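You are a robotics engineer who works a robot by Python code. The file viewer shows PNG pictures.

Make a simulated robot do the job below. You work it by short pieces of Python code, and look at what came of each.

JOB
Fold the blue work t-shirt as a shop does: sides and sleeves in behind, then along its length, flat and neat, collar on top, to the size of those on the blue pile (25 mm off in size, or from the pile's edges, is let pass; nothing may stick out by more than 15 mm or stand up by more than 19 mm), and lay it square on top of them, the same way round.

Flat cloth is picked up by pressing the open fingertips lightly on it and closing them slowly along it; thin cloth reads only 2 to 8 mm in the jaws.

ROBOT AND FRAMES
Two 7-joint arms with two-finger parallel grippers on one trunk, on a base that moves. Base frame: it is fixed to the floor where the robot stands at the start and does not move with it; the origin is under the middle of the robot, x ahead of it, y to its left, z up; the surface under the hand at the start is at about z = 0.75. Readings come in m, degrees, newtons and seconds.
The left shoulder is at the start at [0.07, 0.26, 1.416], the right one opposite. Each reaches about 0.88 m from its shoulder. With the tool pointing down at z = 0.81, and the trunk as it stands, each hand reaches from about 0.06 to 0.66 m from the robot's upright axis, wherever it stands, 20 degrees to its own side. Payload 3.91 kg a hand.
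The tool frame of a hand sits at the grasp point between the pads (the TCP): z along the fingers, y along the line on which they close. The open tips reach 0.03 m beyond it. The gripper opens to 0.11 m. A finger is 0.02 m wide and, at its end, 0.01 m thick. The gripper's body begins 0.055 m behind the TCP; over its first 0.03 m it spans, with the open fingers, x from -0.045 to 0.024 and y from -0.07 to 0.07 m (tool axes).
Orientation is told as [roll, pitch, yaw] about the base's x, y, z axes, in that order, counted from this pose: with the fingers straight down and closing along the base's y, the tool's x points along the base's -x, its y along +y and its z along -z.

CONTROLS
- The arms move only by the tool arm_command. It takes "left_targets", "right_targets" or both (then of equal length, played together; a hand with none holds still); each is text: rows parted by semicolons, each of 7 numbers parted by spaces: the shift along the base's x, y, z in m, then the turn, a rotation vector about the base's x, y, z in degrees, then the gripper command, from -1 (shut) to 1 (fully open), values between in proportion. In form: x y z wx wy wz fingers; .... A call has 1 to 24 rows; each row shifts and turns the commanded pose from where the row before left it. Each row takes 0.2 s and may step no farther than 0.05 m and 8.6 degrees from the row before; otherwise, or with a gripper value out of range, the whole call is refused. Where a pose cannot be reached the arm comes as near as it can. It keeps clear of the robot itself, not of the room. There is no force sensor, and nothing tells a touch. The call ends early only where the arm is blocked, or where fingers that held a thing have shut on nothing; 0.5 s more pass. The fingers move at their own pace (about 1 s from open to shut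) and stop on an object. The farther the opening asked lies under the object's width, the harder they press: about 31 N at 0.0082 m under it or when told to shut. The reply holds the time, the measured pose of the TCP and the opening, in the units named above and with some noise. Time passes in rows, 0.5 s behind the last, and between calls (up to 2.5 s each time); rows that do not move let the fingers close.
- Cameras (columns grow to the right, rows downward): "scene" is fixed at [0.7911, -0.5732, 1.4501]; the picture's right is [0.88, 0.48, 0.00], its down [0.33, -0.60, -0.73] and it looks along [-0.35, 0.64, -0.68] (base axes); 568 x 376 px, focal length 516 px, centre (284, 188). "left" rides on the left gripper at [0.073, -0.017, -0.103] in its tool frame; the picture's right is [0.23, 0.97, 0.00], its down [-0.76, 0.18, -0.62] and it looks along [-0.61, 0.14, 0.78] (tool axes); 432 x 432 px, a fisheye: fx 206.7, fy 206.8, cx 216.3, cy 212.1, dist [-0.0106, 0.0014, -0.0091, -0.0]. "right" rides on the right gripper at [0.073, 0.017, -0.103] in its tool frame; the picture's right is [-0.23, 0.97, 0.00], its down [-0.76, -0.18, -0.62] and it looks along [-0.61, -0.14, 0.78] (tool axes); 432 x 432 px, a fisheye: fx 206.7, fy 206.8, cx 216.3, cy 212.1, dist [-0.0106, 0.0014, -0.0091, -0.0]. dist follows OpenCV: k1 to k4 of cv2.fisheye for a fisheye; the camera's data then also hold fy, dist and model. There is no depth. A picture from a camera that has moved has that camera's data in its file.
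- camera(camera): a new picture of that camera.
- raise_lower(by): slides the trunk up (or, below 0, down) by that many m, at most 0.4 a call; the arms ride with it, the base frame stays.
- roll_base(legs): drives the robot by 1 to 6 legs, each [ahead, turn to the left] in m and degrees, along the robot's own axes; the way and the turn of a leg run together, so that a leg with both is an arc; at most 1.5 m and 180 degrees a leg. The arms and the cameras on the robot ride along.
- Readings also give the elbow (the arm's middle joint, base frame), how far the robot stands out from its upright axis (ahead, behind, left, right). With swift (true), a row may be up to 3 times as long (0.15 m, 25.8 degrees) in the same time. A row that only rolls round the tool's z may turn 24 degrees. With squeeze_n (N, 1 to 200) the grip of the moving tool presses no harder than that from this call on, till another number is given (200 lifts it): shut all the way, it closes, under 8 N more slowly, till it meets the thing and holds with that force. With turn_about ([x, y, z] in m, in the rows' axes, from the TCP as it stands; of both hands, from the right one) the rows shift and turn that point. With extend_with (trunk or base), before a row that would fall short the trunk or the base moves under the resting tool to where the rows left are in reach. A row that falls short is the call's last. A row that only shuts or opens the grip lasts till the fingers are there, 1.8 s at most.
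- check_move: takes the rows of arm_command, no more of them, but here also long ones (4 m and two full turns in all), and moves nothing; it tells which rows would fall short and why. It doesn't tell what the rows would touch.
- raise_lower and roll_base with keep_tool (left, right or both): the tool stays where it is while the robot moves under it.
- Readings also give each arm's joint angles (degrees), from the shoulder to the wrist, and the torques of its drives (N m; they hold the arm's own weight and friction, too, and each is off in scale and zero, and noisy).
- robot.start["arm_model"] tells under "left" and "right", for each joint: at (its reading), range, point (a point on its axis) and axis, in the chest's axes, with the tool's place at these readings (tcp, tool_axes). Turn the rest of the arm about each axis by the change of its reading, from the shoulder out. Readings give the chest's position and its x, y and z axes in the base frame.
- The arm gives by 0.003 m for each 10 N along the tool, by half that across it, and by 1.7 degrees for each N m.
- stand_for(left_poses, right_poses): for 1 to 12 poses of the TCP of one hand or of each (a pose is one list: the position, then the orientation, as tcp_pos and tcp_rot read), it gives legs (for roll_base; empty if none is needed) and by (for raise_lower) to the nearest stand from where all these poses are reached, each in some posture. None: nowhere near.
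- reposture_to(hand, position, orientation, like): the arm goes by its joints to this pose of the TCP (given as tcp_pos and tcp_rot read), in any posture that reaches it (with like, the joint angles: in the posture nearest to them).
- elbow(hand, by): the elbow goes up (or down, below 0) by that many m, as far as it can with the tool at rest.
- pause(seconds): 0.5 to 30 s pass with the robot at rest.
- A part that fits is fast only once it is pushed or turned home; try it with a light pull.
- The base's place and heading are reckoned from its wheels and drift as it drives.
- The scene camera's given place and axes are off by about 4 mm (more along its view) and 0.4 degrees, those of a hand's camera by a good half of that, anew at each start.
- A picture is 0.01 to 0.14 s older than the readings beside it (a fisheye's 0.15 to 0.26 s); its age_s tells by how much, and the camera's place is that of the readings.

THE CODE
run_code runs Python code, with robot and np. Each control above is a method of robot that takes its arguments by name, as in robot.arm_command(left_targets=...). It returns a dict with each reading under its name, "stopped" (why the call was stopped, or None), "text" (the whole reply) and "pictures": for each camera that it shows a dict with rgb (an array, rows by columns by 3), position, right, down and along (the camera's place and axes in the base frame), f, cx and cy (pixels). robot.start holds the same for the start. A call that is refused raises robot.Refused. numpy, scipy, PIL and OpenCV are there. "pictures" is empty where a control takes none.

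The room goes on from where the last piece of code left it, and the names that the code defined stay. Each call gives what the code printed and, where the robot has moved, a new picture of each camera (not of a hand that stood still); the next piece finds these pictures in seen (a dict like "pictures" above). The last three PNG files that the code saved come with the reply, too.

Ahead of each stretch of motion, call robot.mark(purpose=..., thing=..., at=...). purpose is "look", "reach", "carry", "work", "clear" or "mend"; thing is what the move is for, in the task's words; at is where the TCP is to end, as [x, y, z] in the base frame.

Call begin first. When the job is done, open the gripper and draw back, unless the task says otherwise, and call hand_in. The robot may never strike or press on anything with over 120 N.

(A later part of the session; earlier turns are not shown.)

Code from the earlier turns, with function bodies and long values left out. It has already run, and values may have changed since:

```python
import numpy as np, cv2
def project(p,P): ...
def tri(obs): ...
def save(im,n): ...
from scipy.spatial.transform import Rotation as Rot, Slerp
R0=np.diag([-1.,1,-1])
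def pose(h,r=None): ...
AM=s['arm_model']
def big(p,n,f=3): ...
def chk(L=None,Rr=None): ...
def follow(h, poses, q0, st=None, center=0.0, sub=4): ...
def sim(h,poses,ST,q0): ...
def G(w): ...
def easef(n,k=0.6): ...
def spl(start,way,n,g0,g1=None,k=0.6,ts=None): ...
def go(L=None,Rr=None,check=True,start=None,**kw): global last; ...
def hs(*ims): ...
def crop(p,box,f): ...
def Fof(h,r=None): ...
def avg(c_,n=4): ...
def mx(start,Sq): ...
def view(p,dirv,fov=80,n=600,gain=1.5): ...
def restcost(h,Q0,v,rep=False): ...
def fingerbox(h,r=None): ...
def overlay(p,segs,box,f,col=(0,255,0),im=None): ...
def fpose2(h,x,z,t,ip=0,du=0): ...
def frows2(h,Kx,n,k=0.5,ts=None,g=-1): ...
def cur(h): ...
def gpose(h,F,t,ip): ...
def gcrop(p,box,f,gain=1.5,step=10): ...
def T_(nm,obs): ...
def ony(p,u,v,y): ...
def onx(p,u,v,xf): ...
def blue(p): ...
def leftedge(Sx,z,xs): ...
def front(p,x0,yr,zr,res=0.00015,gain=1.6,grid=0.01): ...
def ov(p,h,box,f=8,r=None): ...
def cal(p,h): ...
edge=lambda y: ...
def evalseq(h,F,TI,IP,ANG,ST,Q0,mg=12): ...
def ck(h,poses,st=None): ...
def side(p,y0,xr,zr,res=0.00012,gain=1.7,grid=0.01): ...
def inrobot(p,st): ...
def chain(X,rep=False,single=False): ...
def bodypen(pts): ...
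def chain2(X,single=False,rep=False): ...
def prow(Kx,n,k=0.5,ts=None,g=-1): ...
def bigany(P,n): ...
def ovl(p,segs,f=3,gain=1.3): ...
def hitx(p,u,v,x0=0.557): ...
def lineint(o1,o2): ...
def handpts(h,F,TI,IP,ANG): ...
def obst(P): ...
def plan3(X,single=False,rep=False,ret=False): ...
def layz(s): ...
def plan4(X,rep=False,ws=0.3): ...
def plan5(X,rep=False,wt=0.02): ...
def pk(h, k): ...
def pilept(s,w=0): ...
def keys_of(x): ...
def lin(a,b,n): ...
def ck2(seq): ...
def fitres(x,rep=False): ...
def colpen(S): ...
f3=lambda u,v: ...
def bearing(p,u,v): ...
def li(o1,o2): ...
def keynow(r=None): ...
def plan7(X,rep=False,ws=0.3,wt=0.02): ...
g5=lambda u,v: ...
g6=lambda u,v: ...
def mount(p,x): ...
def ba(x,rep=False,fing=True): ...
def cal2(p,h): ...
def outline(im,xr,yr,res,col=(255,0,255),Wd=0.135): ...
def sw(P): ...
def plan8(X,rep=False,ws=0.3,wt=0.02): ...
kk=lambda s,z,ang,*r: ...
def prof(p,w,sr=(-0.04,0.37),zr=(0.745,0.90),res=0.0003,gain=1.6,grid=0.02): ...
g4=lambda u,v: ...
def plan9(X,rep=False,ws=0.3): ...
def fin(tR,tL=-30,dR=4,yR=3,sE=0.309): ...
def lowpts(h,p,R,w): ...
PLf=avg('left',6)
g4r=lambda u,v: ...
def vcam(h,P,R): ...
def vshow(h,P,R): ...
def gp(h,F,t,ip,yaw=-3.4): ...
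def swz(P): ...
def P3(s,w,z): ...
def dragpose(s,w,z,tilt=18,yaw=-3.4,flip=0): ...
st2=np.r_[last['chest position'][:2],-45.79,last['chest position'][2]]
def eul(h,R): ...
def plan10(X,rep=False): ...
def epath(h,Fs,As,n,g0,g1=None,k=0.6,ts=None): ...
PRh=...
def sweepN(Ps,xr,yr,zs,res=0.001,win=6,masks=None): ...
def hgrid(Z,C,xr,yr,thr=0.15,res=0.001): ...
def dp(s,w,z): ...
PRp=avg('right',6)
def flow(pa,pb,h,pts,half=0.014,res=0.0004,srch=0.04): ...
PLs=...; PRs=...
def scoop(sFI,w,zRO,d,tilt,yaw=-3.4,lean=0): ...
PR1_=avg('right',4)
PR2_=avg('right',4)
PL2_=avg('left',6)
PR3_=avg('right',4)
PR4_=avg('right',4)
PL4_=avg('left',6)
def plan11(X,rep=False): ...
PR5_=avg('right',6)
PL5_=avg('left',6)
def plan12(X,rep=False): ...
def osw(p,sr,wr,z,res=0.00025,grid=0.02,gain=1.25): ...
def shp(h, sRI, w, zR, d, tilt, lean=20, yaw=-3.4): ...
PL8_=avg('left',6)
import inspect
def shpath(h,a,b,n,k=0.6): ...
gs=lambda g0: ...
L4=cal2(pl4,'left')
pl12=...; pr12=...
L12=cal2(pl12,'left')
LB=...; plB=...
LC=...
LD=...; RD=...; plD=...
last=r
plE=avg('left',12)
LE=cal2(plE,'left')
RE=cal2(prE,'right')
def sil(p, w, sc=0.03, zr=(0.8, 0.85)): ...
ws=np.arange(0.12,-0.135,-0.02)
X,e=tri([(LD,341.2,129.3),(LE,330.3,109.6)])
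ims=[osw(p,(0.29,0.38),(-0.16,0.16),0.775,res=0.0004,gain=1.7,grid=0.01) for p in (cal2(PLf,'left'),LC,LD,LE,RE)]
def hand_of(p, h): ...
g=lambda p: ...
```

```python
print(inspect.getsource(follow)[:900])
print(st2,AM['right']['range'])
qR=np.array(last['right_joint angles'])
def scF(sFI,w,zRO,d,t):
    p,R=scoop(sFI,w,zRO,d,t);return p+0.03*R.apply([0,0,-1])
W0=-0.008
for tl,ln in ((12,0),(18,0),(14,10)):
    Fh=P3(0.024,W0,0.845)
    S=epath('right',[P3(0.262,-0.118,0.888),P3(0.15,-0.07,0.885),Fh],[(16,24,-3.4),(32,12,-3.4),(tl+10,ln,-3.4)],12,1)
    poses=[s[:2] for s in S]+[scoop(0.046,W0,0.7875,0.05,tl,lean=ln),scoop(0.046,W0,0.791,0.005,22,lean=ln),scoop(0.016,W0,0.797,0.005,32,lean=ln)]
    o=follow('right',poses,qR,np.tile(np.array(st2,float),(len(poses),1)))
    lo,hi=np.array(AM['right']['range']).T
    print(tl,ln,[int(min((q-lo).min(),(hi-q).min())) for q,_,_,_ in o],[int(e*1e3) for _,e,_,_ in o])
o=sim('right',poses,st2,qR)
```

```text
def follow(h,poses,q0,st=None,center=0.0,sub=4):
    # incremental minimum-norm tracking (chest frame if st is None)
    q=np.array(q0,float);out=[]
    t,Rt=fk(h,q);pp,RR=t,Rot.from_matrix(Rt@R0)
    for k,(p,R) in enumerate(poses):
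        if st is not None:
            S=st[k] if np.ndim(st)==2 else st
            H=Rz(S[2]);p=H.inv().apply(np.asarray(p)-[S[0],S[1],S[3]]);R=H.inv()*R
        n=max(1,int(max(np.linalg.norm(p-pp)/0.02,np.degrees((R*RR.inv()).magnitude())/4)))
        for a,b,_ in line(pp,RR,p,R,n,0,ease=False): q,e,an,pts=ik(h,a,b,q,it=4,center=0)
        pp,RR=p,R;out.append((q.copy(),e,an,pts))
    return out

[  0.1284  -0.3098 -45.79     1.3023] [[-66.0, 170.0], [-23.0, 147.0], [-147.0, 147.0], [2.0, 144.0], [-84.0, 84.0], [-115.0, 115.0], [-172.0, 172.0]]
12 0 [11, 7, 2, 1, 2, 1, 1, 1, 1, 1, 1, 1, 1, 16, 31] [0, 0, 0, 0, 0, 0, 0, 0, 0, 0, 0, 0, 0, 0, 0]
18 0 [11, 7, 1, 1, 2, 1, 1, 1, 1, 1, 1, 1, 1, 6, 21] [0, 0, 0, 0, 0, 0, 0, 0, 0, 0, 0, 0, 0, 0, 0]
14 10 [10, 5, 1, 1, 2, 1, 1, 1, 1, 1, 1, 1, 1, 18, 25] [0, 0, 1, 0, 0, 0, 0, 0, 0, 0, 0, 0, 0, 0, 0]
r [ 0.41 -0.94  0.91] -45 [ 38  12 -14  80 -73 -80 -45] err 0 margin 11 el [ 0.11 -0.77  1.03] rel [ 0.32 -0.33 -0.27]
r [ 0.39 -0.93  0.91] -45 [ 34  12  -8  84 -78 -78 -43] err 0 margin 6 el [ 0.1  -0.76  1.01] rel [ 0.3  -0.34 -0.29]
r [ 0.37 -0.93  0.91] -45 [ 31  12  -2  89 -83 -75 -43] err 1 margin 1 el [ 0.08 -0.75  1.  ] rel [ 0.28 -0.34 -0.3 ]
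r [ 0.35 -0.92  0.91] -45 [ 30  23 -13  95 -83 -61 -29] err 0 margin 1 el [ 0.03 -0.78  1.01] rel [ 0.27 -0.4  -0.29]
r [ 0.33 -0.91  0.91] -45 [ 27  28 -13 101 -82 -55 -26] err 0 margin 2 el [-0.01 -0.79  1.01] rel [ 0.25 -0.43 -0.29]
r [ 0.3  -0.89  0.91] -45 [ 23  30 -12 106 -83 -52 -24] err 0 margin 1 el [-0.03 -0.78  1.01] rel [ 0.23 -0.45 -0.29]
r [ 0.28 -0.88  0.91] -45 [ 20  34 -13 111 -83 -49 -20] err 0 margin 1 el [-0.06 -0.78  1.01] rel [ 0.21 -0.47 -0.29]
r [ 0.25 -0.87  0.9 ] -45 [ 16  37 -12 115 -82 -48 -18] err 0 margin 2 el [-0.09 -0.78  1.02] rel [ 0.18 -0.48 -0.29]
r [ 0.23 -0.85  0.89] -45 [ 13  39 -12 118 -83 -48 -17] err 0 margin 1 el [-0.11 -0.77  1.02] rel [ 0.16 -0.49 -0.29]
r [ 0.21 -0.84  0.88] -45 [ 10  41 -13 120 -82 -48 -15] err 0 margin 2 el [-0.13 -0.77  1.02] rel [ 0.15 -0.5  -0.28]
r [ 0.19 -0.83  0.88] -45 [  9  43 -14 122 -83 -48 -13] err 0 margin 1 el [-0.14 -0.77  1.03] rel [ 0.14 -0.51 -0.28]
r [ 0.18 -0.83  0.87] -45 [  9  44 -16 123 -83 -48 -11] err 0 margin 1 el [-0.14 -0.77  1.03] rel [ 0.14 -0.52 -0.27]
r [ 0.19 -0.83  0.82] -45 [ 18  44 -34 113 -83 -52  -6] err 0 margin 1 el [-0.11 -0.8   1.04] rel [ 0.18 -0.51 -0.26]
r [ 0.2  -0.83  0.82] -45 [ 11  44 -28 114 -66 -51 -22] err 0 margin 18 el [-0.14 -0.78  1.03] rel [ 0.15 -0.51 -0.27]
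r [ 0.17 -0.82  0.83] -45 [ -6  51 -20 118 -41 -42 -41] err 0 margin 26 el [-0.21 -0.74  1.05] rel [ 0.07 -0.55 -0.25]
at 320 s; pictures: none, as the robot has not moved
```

```python
st3=np.array([0.1284,-0.3098,-45.79,1.3925])
FR=swz(Fof('right'));AR=eul('right',pose('right')[1]);print(FR,AR)
for tl,ln,tm in ((12,0,30),(16,0,34),(14,8,34),(20,0,38)):
    Fh=P3(0.024,W0,0.85)
    S=epath('right',[P3(*FR),P3(0.15,-0.07,0.92),Fh],[tuple(AR),(tm,12,-3.4),(tl+6,ln,-3.4)],12,1)
    poses=[s[:2] for s in S]+[scoop(0.046,W0,0.7875,0.05,tl,lean=ln),scoop(0.046,W0,0.791,0.005,22,lean=ln),scoop(0.016,W0,0.797,0.005,32,lean=ln)]
    o=follow('right',poses,qR,np.tile(st3,(len(poses),1)))
    print(tl,ln,[int(min((q-lo).min(),(hi-q).min())) for q,_,_,_ in o],[int(e*1e3) for _,e,_,_ in o])
    if tl==12: o=sim('right',poses,st3,qR);print(chk(None,poses)['text'])
```

```text
[ 0.2615     -0.1182      0.97597745] [15.52107332 23.92369058 -3.32991957]
12 0 [13, 13, 13, 13, 13, 12, 10, 7, 4, 1, 1, 1, 8, 21, 29] [0, 0, 0, 0, 0, 0, 0, 0, 0, 0, 0, 0, 0, 0, 0]
r [ 0.41 -0.94  1.  ] -45 [ 38  14 -17  79 -70 -79 -45] err 0 margin 14 el [ 0.11 -0.78  1.12] rel [ 0.32 -0.34 -0.27]
r [ 0.39 -0.93  0.99] -45 [ 34  15 -15  84 -71 -75 -45] err 0 margin 13 el [ 0.09 -0.77  1.11] rel [ 0.3  -0.35 -0.29]
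r [ 0.37 -0.93  0.98] -45 [ 30  18 -13  89 -71 -71 -44] err 0 margin 13 el [ 0.06 -0.76  1.09] rel [ 0.28 -0.37 -0.3 ]
r [ 0.35 -0.92  0.97] -45 [ 25  20 -10  93 -70 -66 -45] err 0 margin 14 el [ 0.03 -0.76  1.08] rel [ 0.25 -0.38 -0.31]
r [ 0.33 -0.91  0.96] -45 [ 20  22  -8  96 -70 -61 -45] err 0 margin 14 el [-0.   -0.75  1.07] rel [ 0.22 -0.4  -0.32]
r [ 0.3  -0.89  0.95] -45 [ 16  24  -6  99 -72 -57 -45] err 0 margin 12 el [-0.03 -0.74  1.07] rel [ 0.2  -0.41 -0.33]
r [ 0.28 -0.88  0.93] -45 [ 13  25  -4 100 -74 -54 -44] err 0 margin 10 el [-0.05 -0.73  1.07] rel [ 0.18 -0.42 -0.33]
r [ 0.25 -0.87  0.92] -45 [ 10  27  -3 101 -76 -51 -43] err 0 margin 8 el [-0.07 -0.72  1.06] rel [ 0.16 -0.43 -0.33]
r [ 0.23 -0.86  0.91] -45 [  8  28  -3 101 -79 -50 -41] err 0 margin 5 el [-0.08 -0.72  1.07] rel [ 0.15 -0.44 -0.33]
r [ 0.21 -0.85  0.89] -45 [  7  29  -3 101 -82 -49 -38] err 0 margin 2 el [-0.09 -0.72  1.07] rel [ 0.14 -0.44 -0.32]
r [ 0.2  -0.84  0.89] -45 [  7  32  -6 101 -83 -47 -36] err 0 margin 1 el [-0.1  -0.73  1.07] rel [ 0.14 -0.46 -0.32]
r [ 0.19 -0.83  0.88] -45 [  7  34  -9 101 -83 -46 -33] err 0 margin 1 el [-0.11 -0.73  1.08] rel [ 0.14 -0.47 -0.31]
r [ 0.19 -0.83  0.82] -45 [  8  30 -13  90 -75 -52 -43] err 0 margin 9 el [-0.09 -0.72  1.07] rel [ 0.15 -0.44 -0.32]
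r [ 0.2  -0.83  0.82] -45 [  3  30 -10  91 -63 -44 -55] err 0 margin 21 el [-0.11 -0.71  1.06] rel [ 0.12 -0.45 -0.33]
r [ 0.17 -0.83  0.83] -45 [ -7  33  -4  95 -55 -31 -63] err 0 margin 29 el [-0.16 -0.68  1.07] rel [ 0.06 -0.47 -0.32]
every row is in reach
16 0 [14, 15, 17, 20, 21, 21, 19, 17, 15, 12, 9, 7, 13, 21, 29] [0, 0, 0, 0, 0, 0, 0, 0, 0, 0, 0, 0, 0, 0, 0]
14 8 [13, 13, 15, 17, 19, 20, 20, 19, 18, 15, 13, 11, 22, 34, 43] [0, 0, 0, 0, 0, 0, 0, 0, 0, 0, 0, 0, 0, 0, 0]
20 0 [14, 17, 21, 26, 29, 29, 28, 26, 24, 22, 19, 17, 20, 23, 33] [0, 0, 0, 0, 0, 0, 0, 0, 0, 0, 0, 0, 0, 0, 0]
at 320 s; pictures: scene
```

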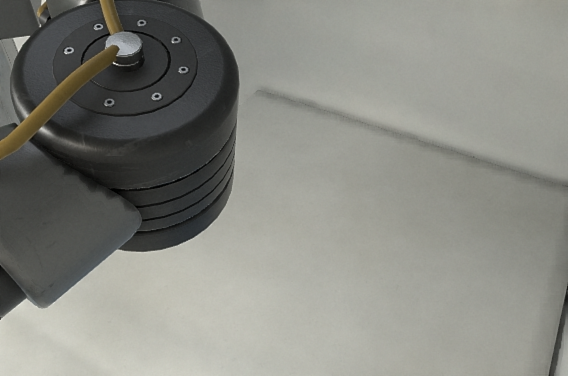

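```python
cR=pose('right')
s0=(0.046,W0,0.7878,0.048,14)
F0=scF(*s0)
S=epath('right',[P3(*FR),P3(0.15,-0.07,0.925),F0+[-0.001,0,0.05],F0],[tuple(AR),(34,12,-3.4),(21,0.5,-3.4),(14,0,-3.4)],20,1,G(0.048),ts=[0,1.3,3.0,4.1])
gg_=np.interp(np.arange(20),[0,11,19],[0.95,G(0.048),G(0.048)])
S=[(p,R,g) for (p,R,_),g in zip(S,gg_)]
o=follow('right',[s[:2] for s in S],qR,np.tile(st3,(len(S),1)))
print([int(min((q-lo).min(),(hi-q).min())) for q,_,_,_ in o],mx(cR,S))
print([tuple(swz(min(lowpts('right',p,R,(g+1)*0.055),key=lambda x:x[2])).round(3)[[0,2]]) for p,R,g in S[10:]])
robot.mark(purpose='mend',thing='blue work t-shirt (pinch the fold; the fold is too short, the hem must go back)',at=list(map(float,S[-1][0])))
r=go(None,S,start={'right':cR})
if r is not None:
    cR=S[-1][:2];rS=r
    pr20=avg('right',4);pl20=avg('left',4)
    big(pr20,'r.png',2);save(osw(cal2(pl20,'left'),(-0.06,0.38),(-0.17,0.17),0.81,res=0.0005),'l.png')
```

```text
[13, 12, 13, 15, 17, 18, 18, 16, 13, 10, 8, 6, 5, 5, 6, 6, 7, 8, 9, 9] (np.float64(0.03), np.float64(3.8))
[(np.float64(0.022), np.float64(0.861)), (np.float64(0.004), np.float64(0.851)), (np.float64(-0.007), np.float64(0.841)), (np.float64(-0.01), np.float64(0.831)), (np.float64(-0.01), np.float64(0.821)), (np.float64(-0.011), np.float64(0.812)), (np.float64(-0.011), np.float64(0.804)), (np.float64(-0.011), np.float64(0.798)), (np.float64(-0.01), np.float64(0.792)), (np.float64(-0.01), np.float64(0.788))]
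stopped None
  clock 323.9
  left_tcp_pos [0.4858, -0.7228, 1.0172]
  left_tcp_rot [-15.2, -12.5, -90.5]
  left_opening 0.1099
  left_elbow [0.617, -0.443, 1.293]
  left_joint angles [74.5, 4.3, -87.5, 69.6, -69.1, -4.1, 105.2]
  right_tcp_pos [0.1868, -0.8307, 0.8265]
  right_tcp_rot [-14.4, 0.1, 86.4]
  right_opening 0.0479
  right_elbow [-0.109, -0.745, 1.088]
  right_joint angles [9.0, 36.1, -21.8, 92.4, -67.8, -45.3, -40.2]
  chest position [0.1282, -0.3101, 1.3926]
  robot x, y, heading [0.1289, -0.3049, -45.8]
  stands out [0.62, 0.28, 0.33, 0.55]
   right off by mm [-0.2  0.2  1.4] deg 0.5
at 324 s; pictures: scene, right, r.png, l.png
```

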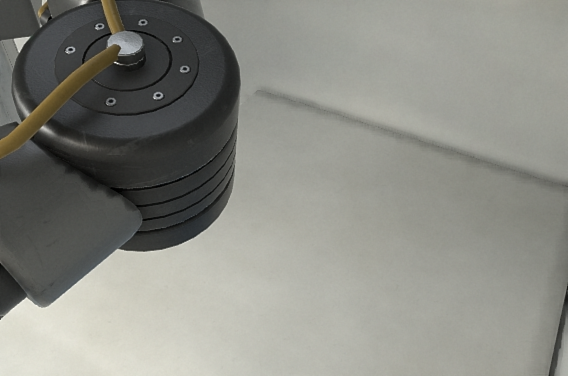

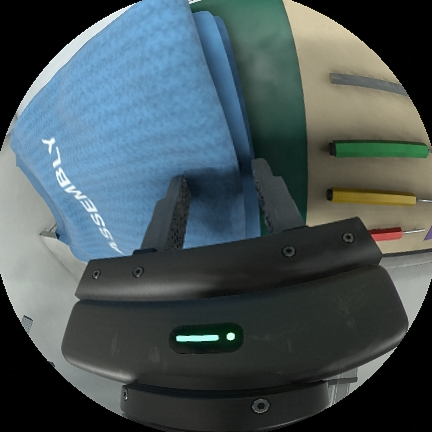

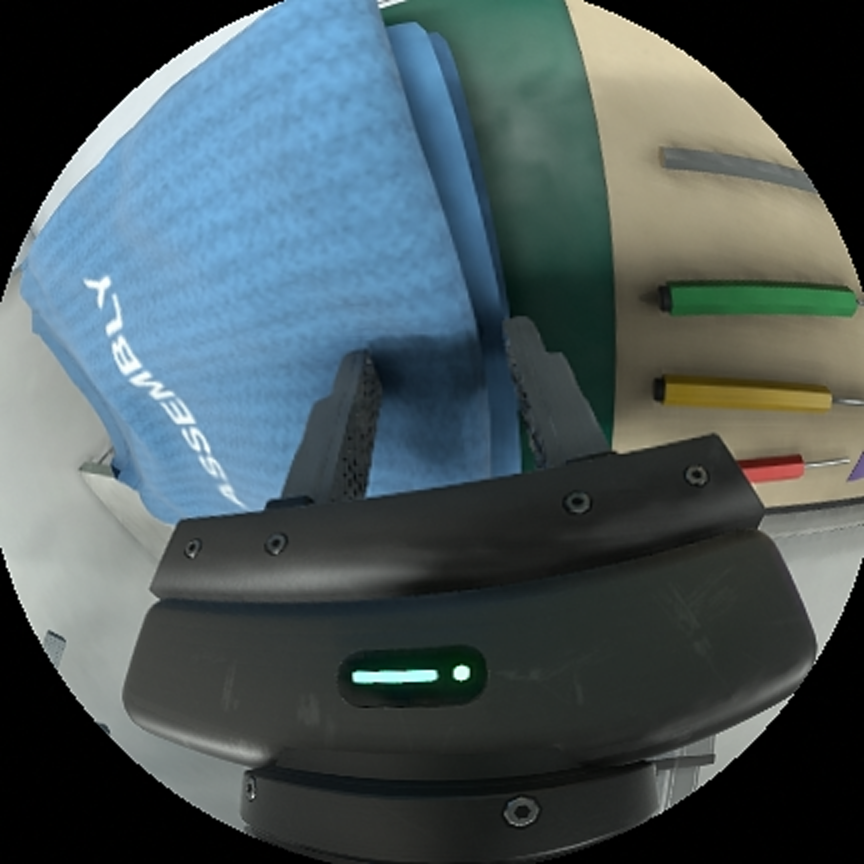

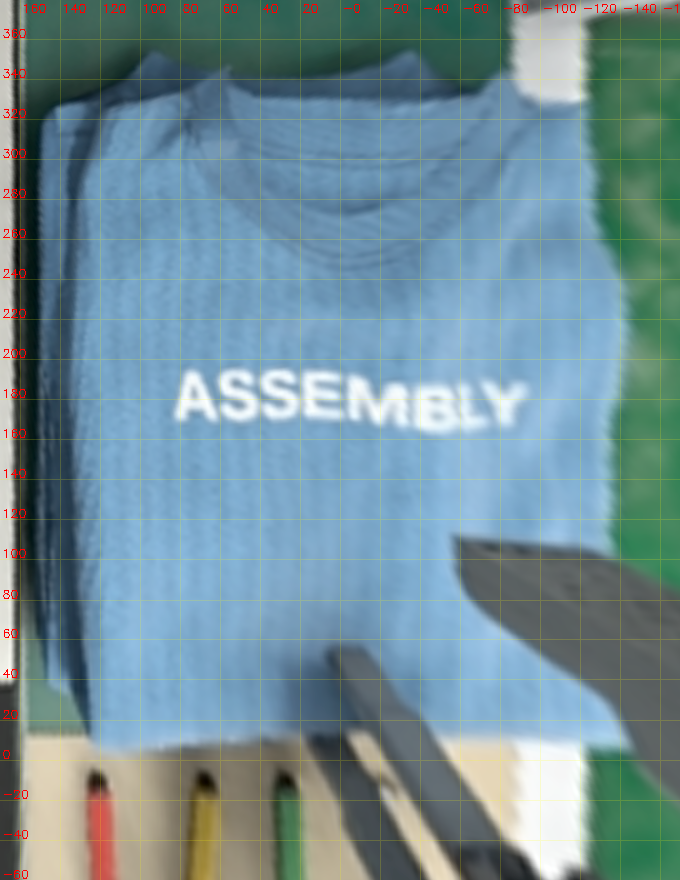

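```python
def scpath(a,b,n,k=0.6):
    a=np.array(a,float);b=np.array(b,float)
    return [(*scoop(*(a+(b-a)*t)),G((a+(b-a)*t)[3])) for t in easef(n,k)]
s1=(0.046,W0,0.7895,0.036,14);s2=(0.045,W0,0.7920,0.005,21)
S=scpath(s0,s1,2,0.0)+scpath(s1,s2,6,0.3);S+=[(*S[-1][:2],-1)]
print(mx(cR,S))
robot.mark(purpose='mend',thing='blue work t-shirt (pinch the fold)',at=list(map(float,S[-1][0])))
r=go(None,S,start={'right':cR})
if r is not None:
    cR=S[-1][:2]
    pr21=avg('right',4);pl21=avg('left',4)
    big(pr21,'r.png',2);save(osw(cal2(pl21,'left'),(-0.06,0.38),(-0.17,0.17),0.81,res=0.0005),'l.png')
```

```text
(np.float64(0.003), np.float64(1.3))
stopped None
  clock 326.6
  left_tcp_pos [0.4856, -0.7227, 1.0173]
  left_tcp_rot [-15.2, -12.5, -90.5]
  left_opening 0.1099
  left_elbow [0.617, -0.443, 1.293]
  left_joint angles [74.5, 4.3, -87.5, 69.6, -69.1, -4.1, 105.2]
  right_tcp_pos [0.2033, -0.8315, 0.8257]
  right_tcp_rot [-20.9, -0.1, 86.5]
  right_opening 0.0046
  right_elbow [-0.117, -0.735, 1.085]
  right_joint angles [6.4, 35.8, -20.6, 92.5, -59.5, -40.8, -47.3]
  chest position [0.128, -0.31, 1.3926]
  robot x, y, heading [0.1289, -0.3049, -45.8]
  stands out [0.62, 0.28, 0.33, 0.55]
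   right off by mm [-0.1  0.4  1.2] deg 0.2
at 327 s; pictures: scene, right, r.png, l.png
```

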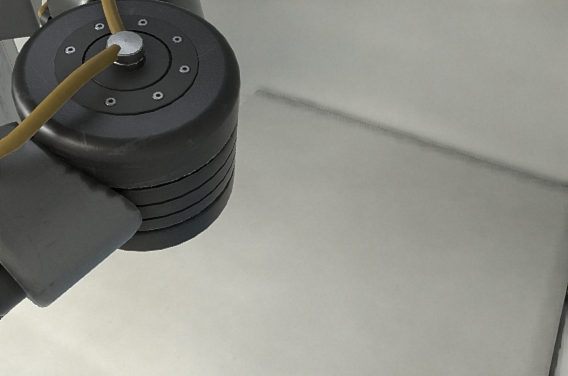

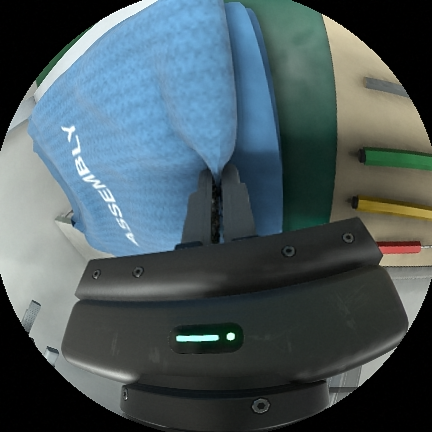

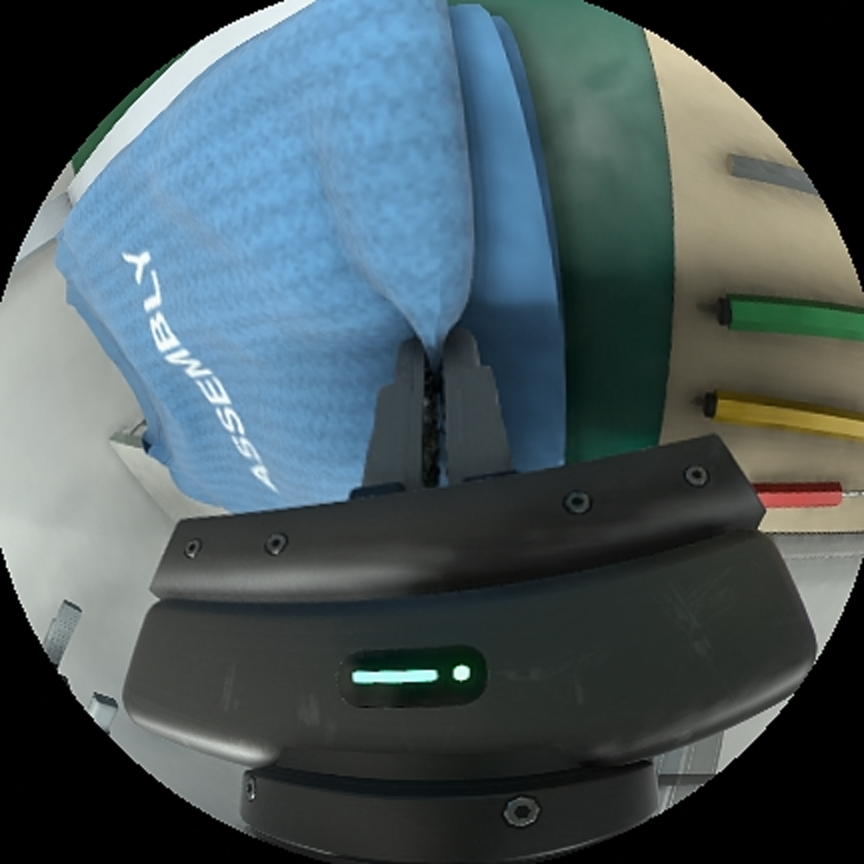

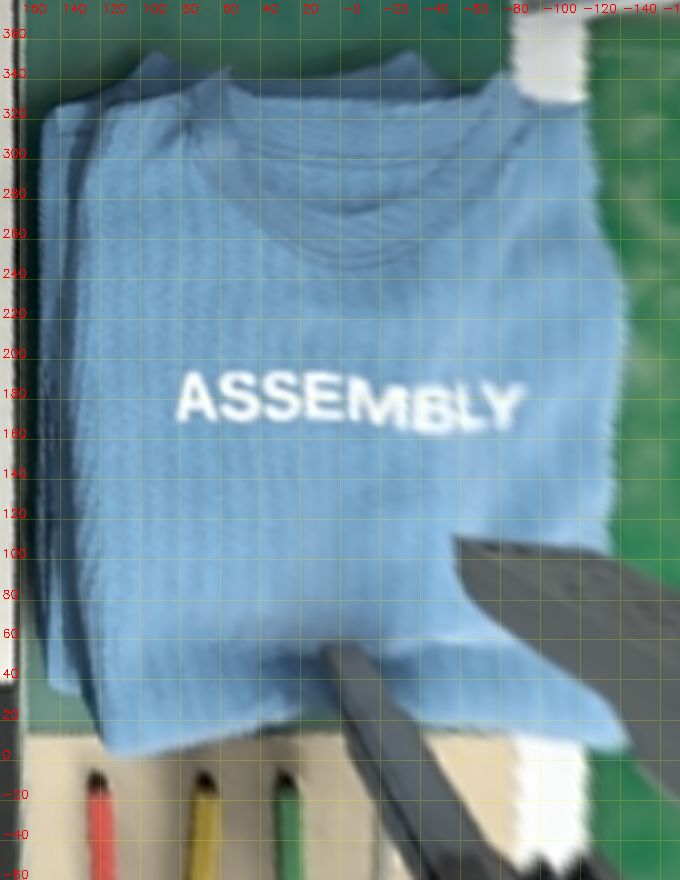

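```python
s3=(0.041,W0+0.0005,0.7965,0.005,23);s4=(0.0155,W0+0.003,0.7975,0.005,30)
S=spl(cR,[scoop(*s3),scoop(*s4)],9,-1)
print(mx(cR,S))
robot.mark(purpose='mend',thing='blue work t-shirt (draw it back so the hem lies 30 mm further in)',at=list(map(float,S[-1][0])))
r=go(None,S,start={'right':cR})
if r is not None:
    cR=S[-1][:2]
    pr22=avg('right',4);pl22=avg('left',6)
    big(pr22,'r.png',2);save(hs(*[osw(cal2(p,'left'),(-0.06,0.38),(-0.17,0.17),0.80,res=0.0004,gain=1.4) for p in (pl21,pl22)]),'l.png')
    print(flow(pl21,pl22,'left',{'A':(0.18,0.065,0.81),'Y':(0.175,-0.075,0.81),'neck':(0.265,0.0,0.81),'Lsh':(0.315,0.085,0.808)}))
```

```text
(np.float64(0.005), np.float64(1.3))
stopped None
  clock 328.9
  left_tcp_pos [0.4857, -0.7228, 1.0172]
  left_tcp_rot [-15.2, -12.5, -90.5]
  left_opening 0.1099
  left_elbow [0.617, -0.443, 1.293]
  left_joint angles [74.5, 4.3, -87.5, 69.6, -69.1, -4.1, 105.2]
  right_tcp_pos [0.1702, -0.8265, 0.8308]
  right_tcp_rot [-30.5, -0.1, 86.5]
  right_opening 0.0043
  right_elbow [-0.176, -0.711, 1.096]
  right_joint angles [-4.7, 40.0, -15.1, 97.1, -48.3, -29.3, -55.7]
  chest position [0.1281, -0.31, 1.3926]
  robot x, y, heading [0.1289, -0.3049, -45.8]
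  stands out [0.62, 0.28, 0.33, 0.58]
   right off by mm [0.2 0.4 1.1] deg 0.5
{'A': (np.float64(-22.5), np.float64(-12.2), 0.85), 'Y': (np.float64(-24.5), np.float64(0.2), 0.78), 'neck': (np.float64(16.7), np.float64(1.4), 0.76), 'Lsh': (np.float64(-0.7), np.float64(31.2), 0.68)}
at 330 s; pictures: scene, right, r.png, l.png
```

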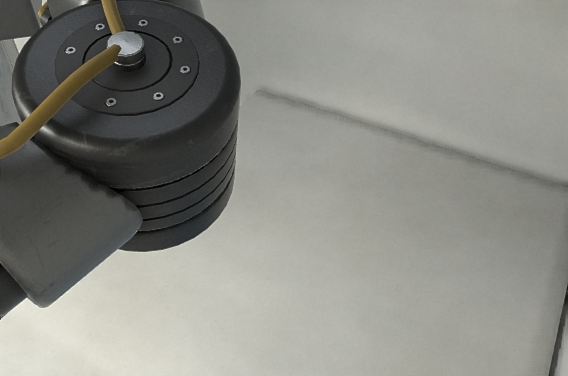

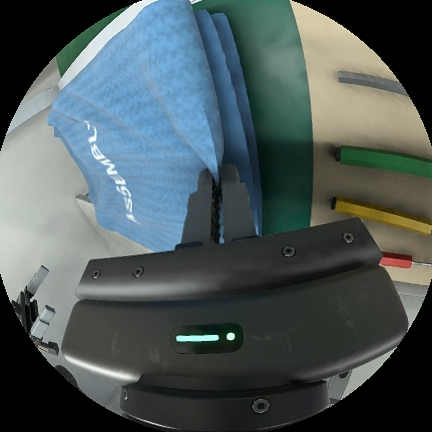

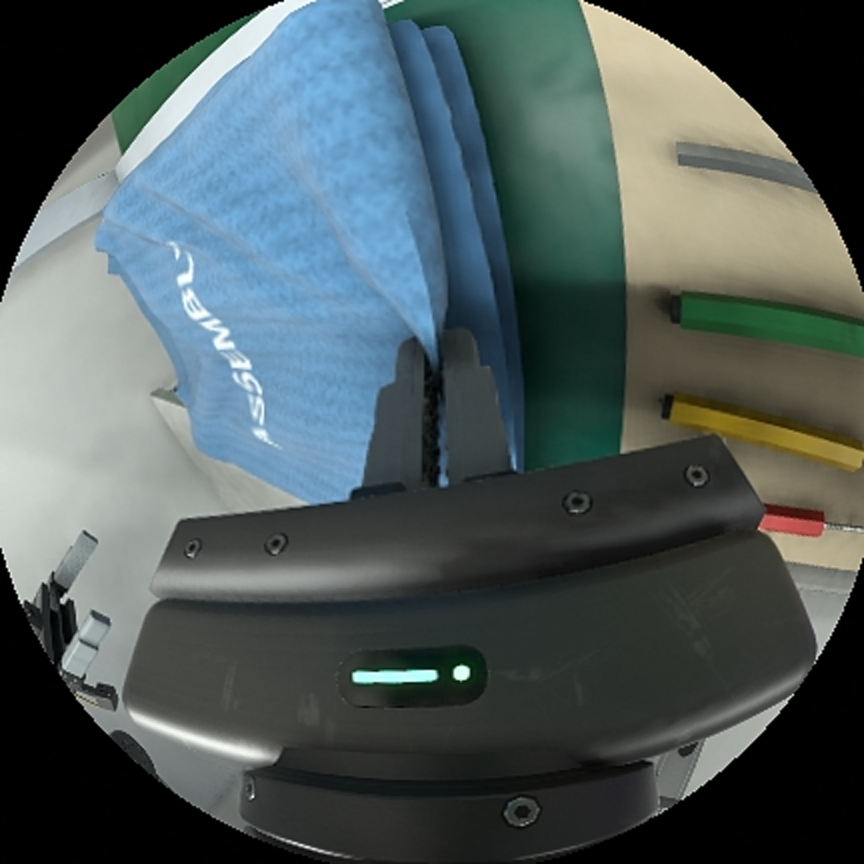

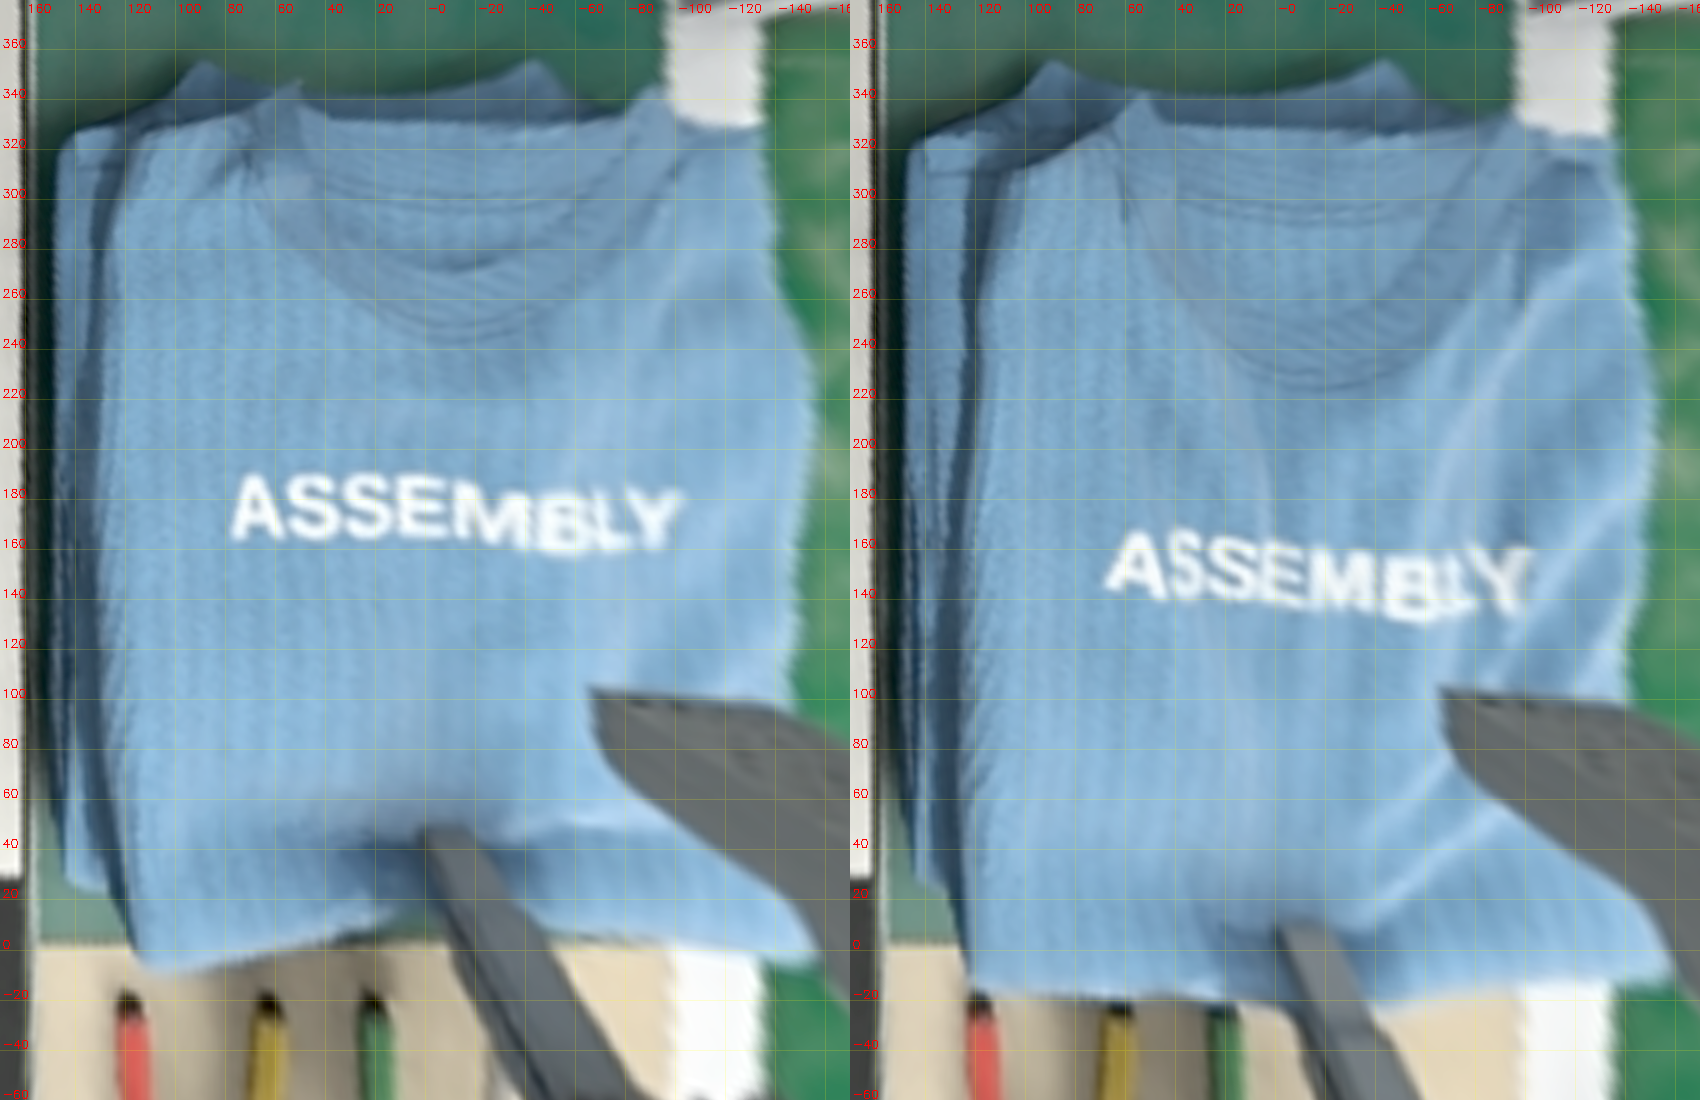

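```python
s5=(-0.0065,W0+0.004,0.7965,0.005,36)
S=spl(cR,[scoop(*s5)],7,-1)
robot.mark(purpose='mend',thing='blue work t-shirt (draw it back so the hem lies 30 mm further in)',at=list(map(float,S[-1][0])))
r=go(None,S,start={'right':cR})
if r is not None:
    cR=S[-1][:2]
    pr23=avg('right',4);pl23=avg('left',8)
    big(pr23,'r.png',2);save(hs(*[osw(cal2(p,'left'),(-0.06,0.38),(-0.17,0.17),0.80,res=0.0004,gain=1.4) for p in (pl22,pl23)]),'l.png')
    save(osw(cal2(pl23,'left'),(0.24,0.37),(-0.17,0.17),0.795,res=0.00022,gain=1.6,grid=0.01),'o.png')
```

```text
stopped None
  clock 331.5
  left_tcp_pos [0.4857, -0.7227, 1.0172]
  left_tcp_rot [-15.2, -12.5, -90.5]
  left_opening 0.1099
  left_elbow [0.617, -0.443, 1.293]
  left_joint angles [74.5, 4.3, -87.5, 69.6, -69.1, -4.1, 105.2]
  right_tcp_pos [0.1454, -0.8241, 0.8294]
  right_tcp_rot [-36.1, 0.0, 86.5]
  right_opening 0.0043
  right_elbow [-0.204, -0.691, 1.103]
  right_joint angles [-11.7, 41.0, -10.6, 97.1, -43.2, -20.9, -61.6]
  chest position [0.1281, -0.31, 1.3925]
  robot x, y, heading [0.1289, -0.3049, -45.8]
  stands out [0.62, 0.28, 0.33, 0.58]
   right off by mm [-0.3  0.3  1.3] deg 0.1
at 332 s; pictures: scene, right, r.png, l.png, o.png
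```

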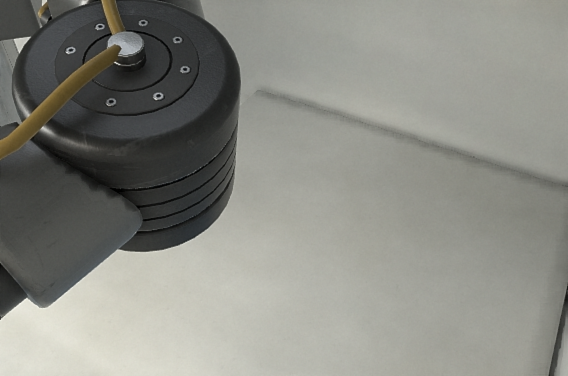

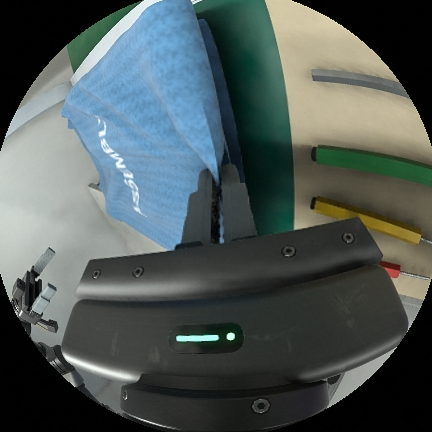

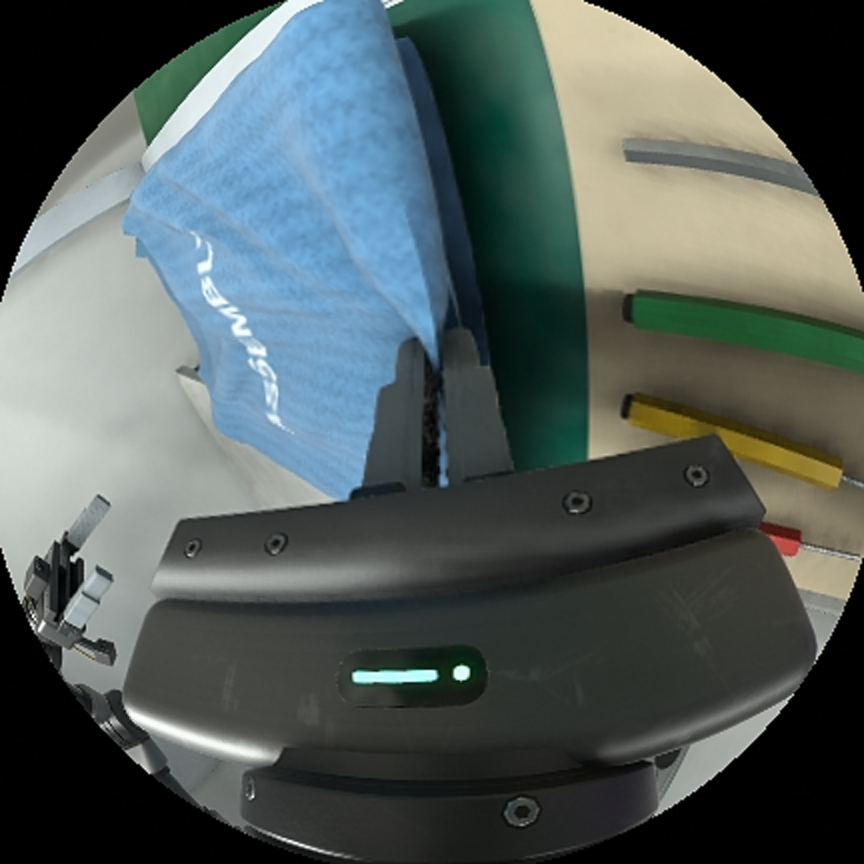

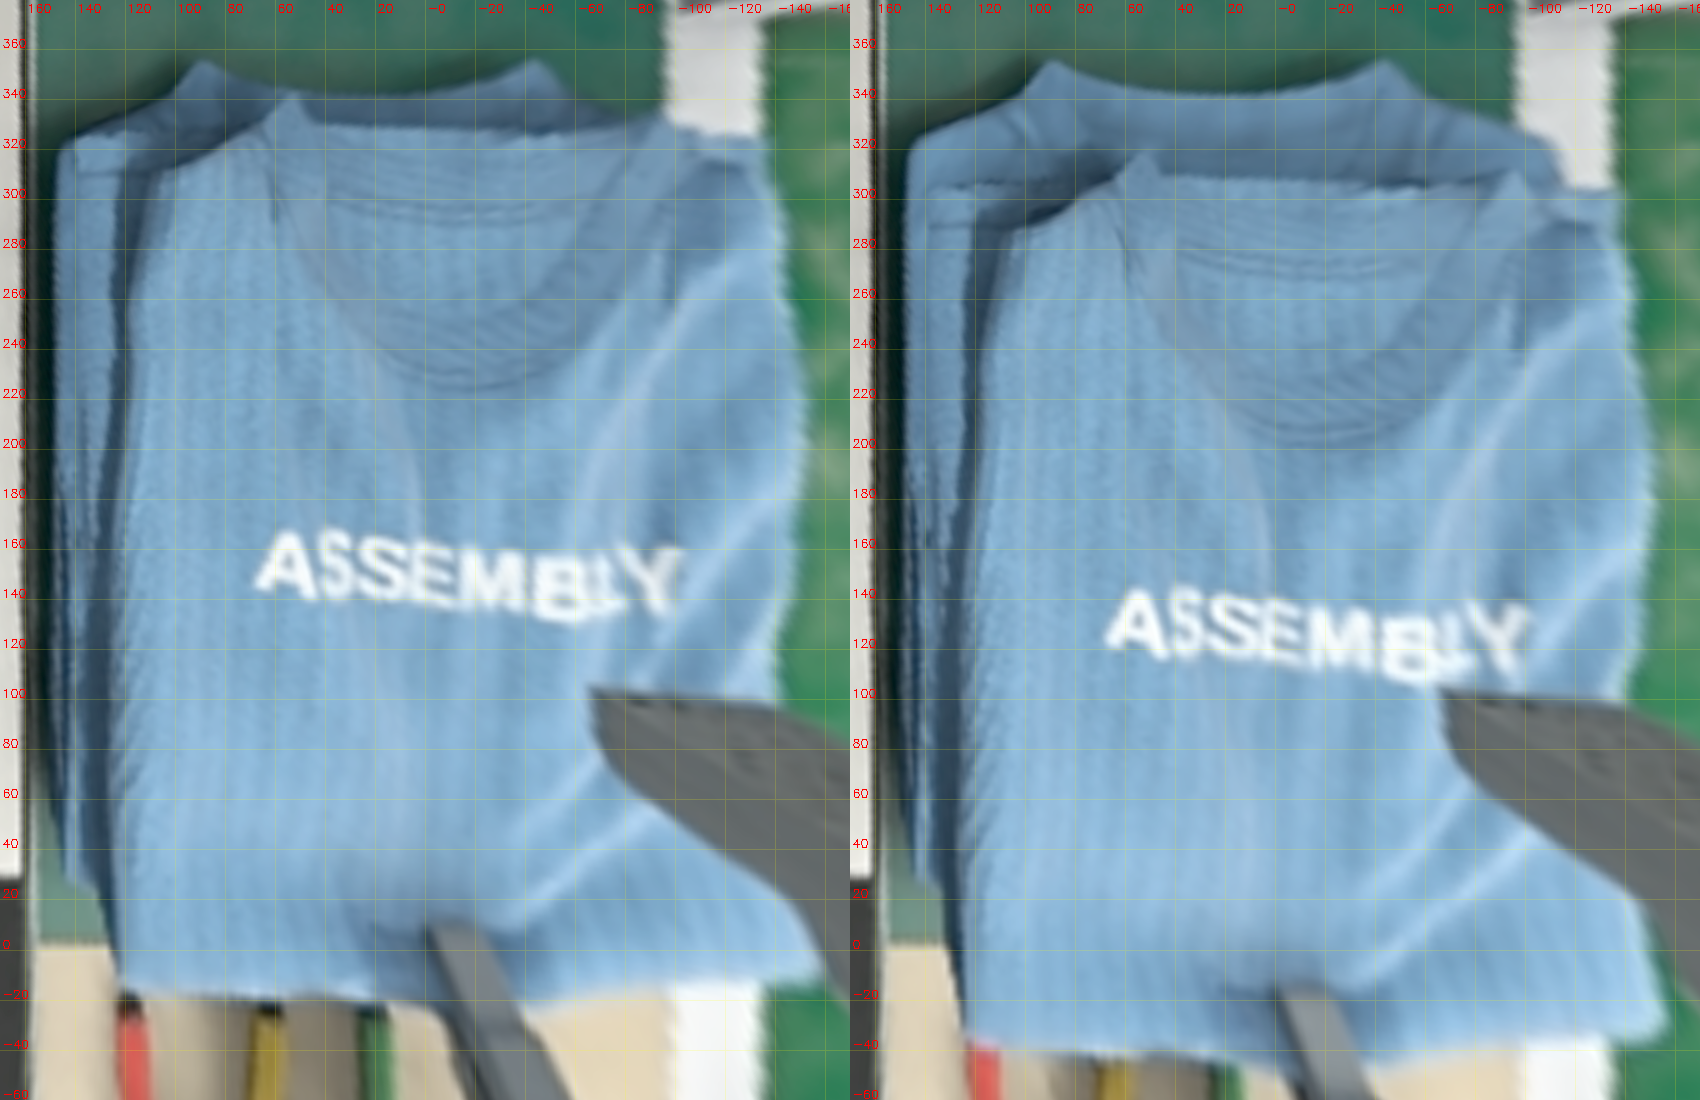

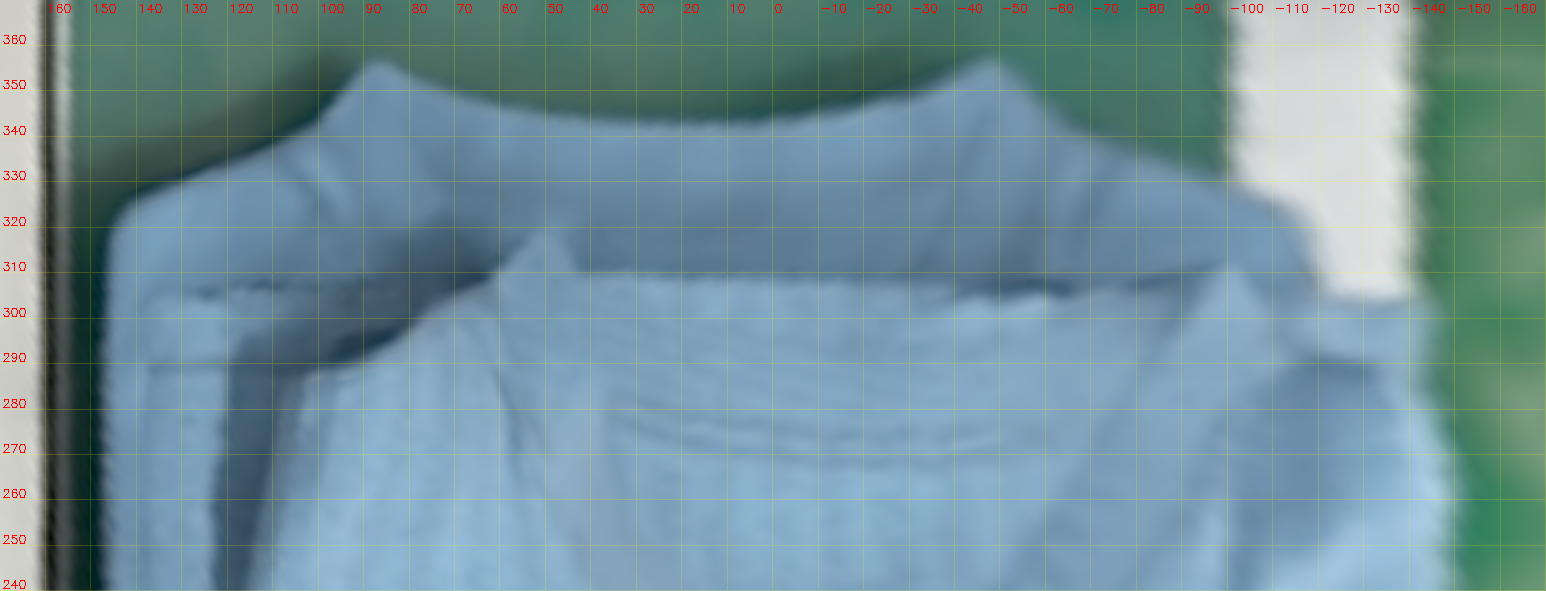

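```python
s6=(-0.0115,W0+0.004,0.7960,0.005,36);s7=(-0.011,W0+0.004,0.7845,0.045,30)
S=spl(cR,[scoop(*s6)],3,-1)+scpath(s6,s7,5)
F7=scF(*s7)
S+=epath('right',[F7,F7+[0.001,0,0.035],F7+[0.02,-0.008,0.075]],[(30,0,-3.4),(30,0.5,-3.4),(29,3,-3.4)],7,G(0.045),G(0.05),ts=[0,1,2.2])
print(mx(cR,S),[tuple(swz(min(lowpts('right',p,R,max((g+1)*0.055,0.004)),key=lambda x:x[2])).round(3)[[0,2]].tolist()) for p,R,g in S])
o=follow('right',[s[:2] for s in S],np.array(last['right_joint angles']),np.tile(st3,(len(S),1)))
print([int(min((q-lo).min(),(hi-q).min())) for q,_,_,_ in o])
robot.mark(purpose='clear',thing='blue work t-shirt (let go of the fold)',at=list(map(float,S[-1][0])))
r=go(None,S,start={'right':cR})
if r is not None:
    cR=S[-1][:2]
    pr24=avg('right',6);pl24=avg('left',8);R24=cal2(pr24,'right');L24=cal2(pl24,'left');print(swz(np.array(R24['position'])))
    big(pr24,'r.png',2);save(hs(osw(L24,(-0.06,0.38),(-0.17,0.17),0.80,res=0.0004,gain=1.4),osw(R24,(-0.06,0.38),(-0.17,0.17),0.805,res=0.0004,gain=1.2)),'l.png')
```

```text
(np.float64(0.014), np.float64(1.5)) [(-0.02, 0.797), (-0.022, 0.796), (-0.023, 0.796), (-0.028, 0.794), (-0.036, 0.792), (-0.045, 0.789), (-0.053, 0.786), (-0.059, 0.784), (-0.059, 0.791), (-0.059, 0.802), (-0.059, 0.815), (-0.057, 0.829), (-0.051, 0.842), (-0.045, 0.852), (-0.04, 0.858)]
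[40, 40, 41, 40, 39, 38, 37, 37, 36, 35, 34, 32, 30, 28, 27]
stopped None
  clock 335.8
  left_tcp_pos [0.4857, -0.7227, 1.0173]
  left_tcp_rot [-15.2, -12.5, -90.5]
  left_opening 0.1099
  left_elbow [0.617, -0.443, 1.293]
  left_joint angles [74.6, 4.3, -87.5, 69.6, -69.1, -4.1, 105.2]
  right_tcp_pos [0.1478, -0.8302, 0.9036]
  right_tcp_rot [-29.4, 2.5, 85.2]
  right_opening 0.0505
  right_elbow [-0.209, -0.733, 1.133]
  right_joint angles [-7.2, 47.9, -10.8, 112.5, -55.9, -33.3, -40.3]
  chest position [0.1281, -0.31, 1.3925]
  robot x, y, heading [0.1289, -0.3049, -45.8]
  stands out [0.62, 0.28, 0.33, 0.62]
   right off by mm [ 0.9 -0.4  1.6] deg 0.4
[-0.089      -0.0776      0.98805872]
at 336 s; pictures: scene, right, r.png, l.png
```

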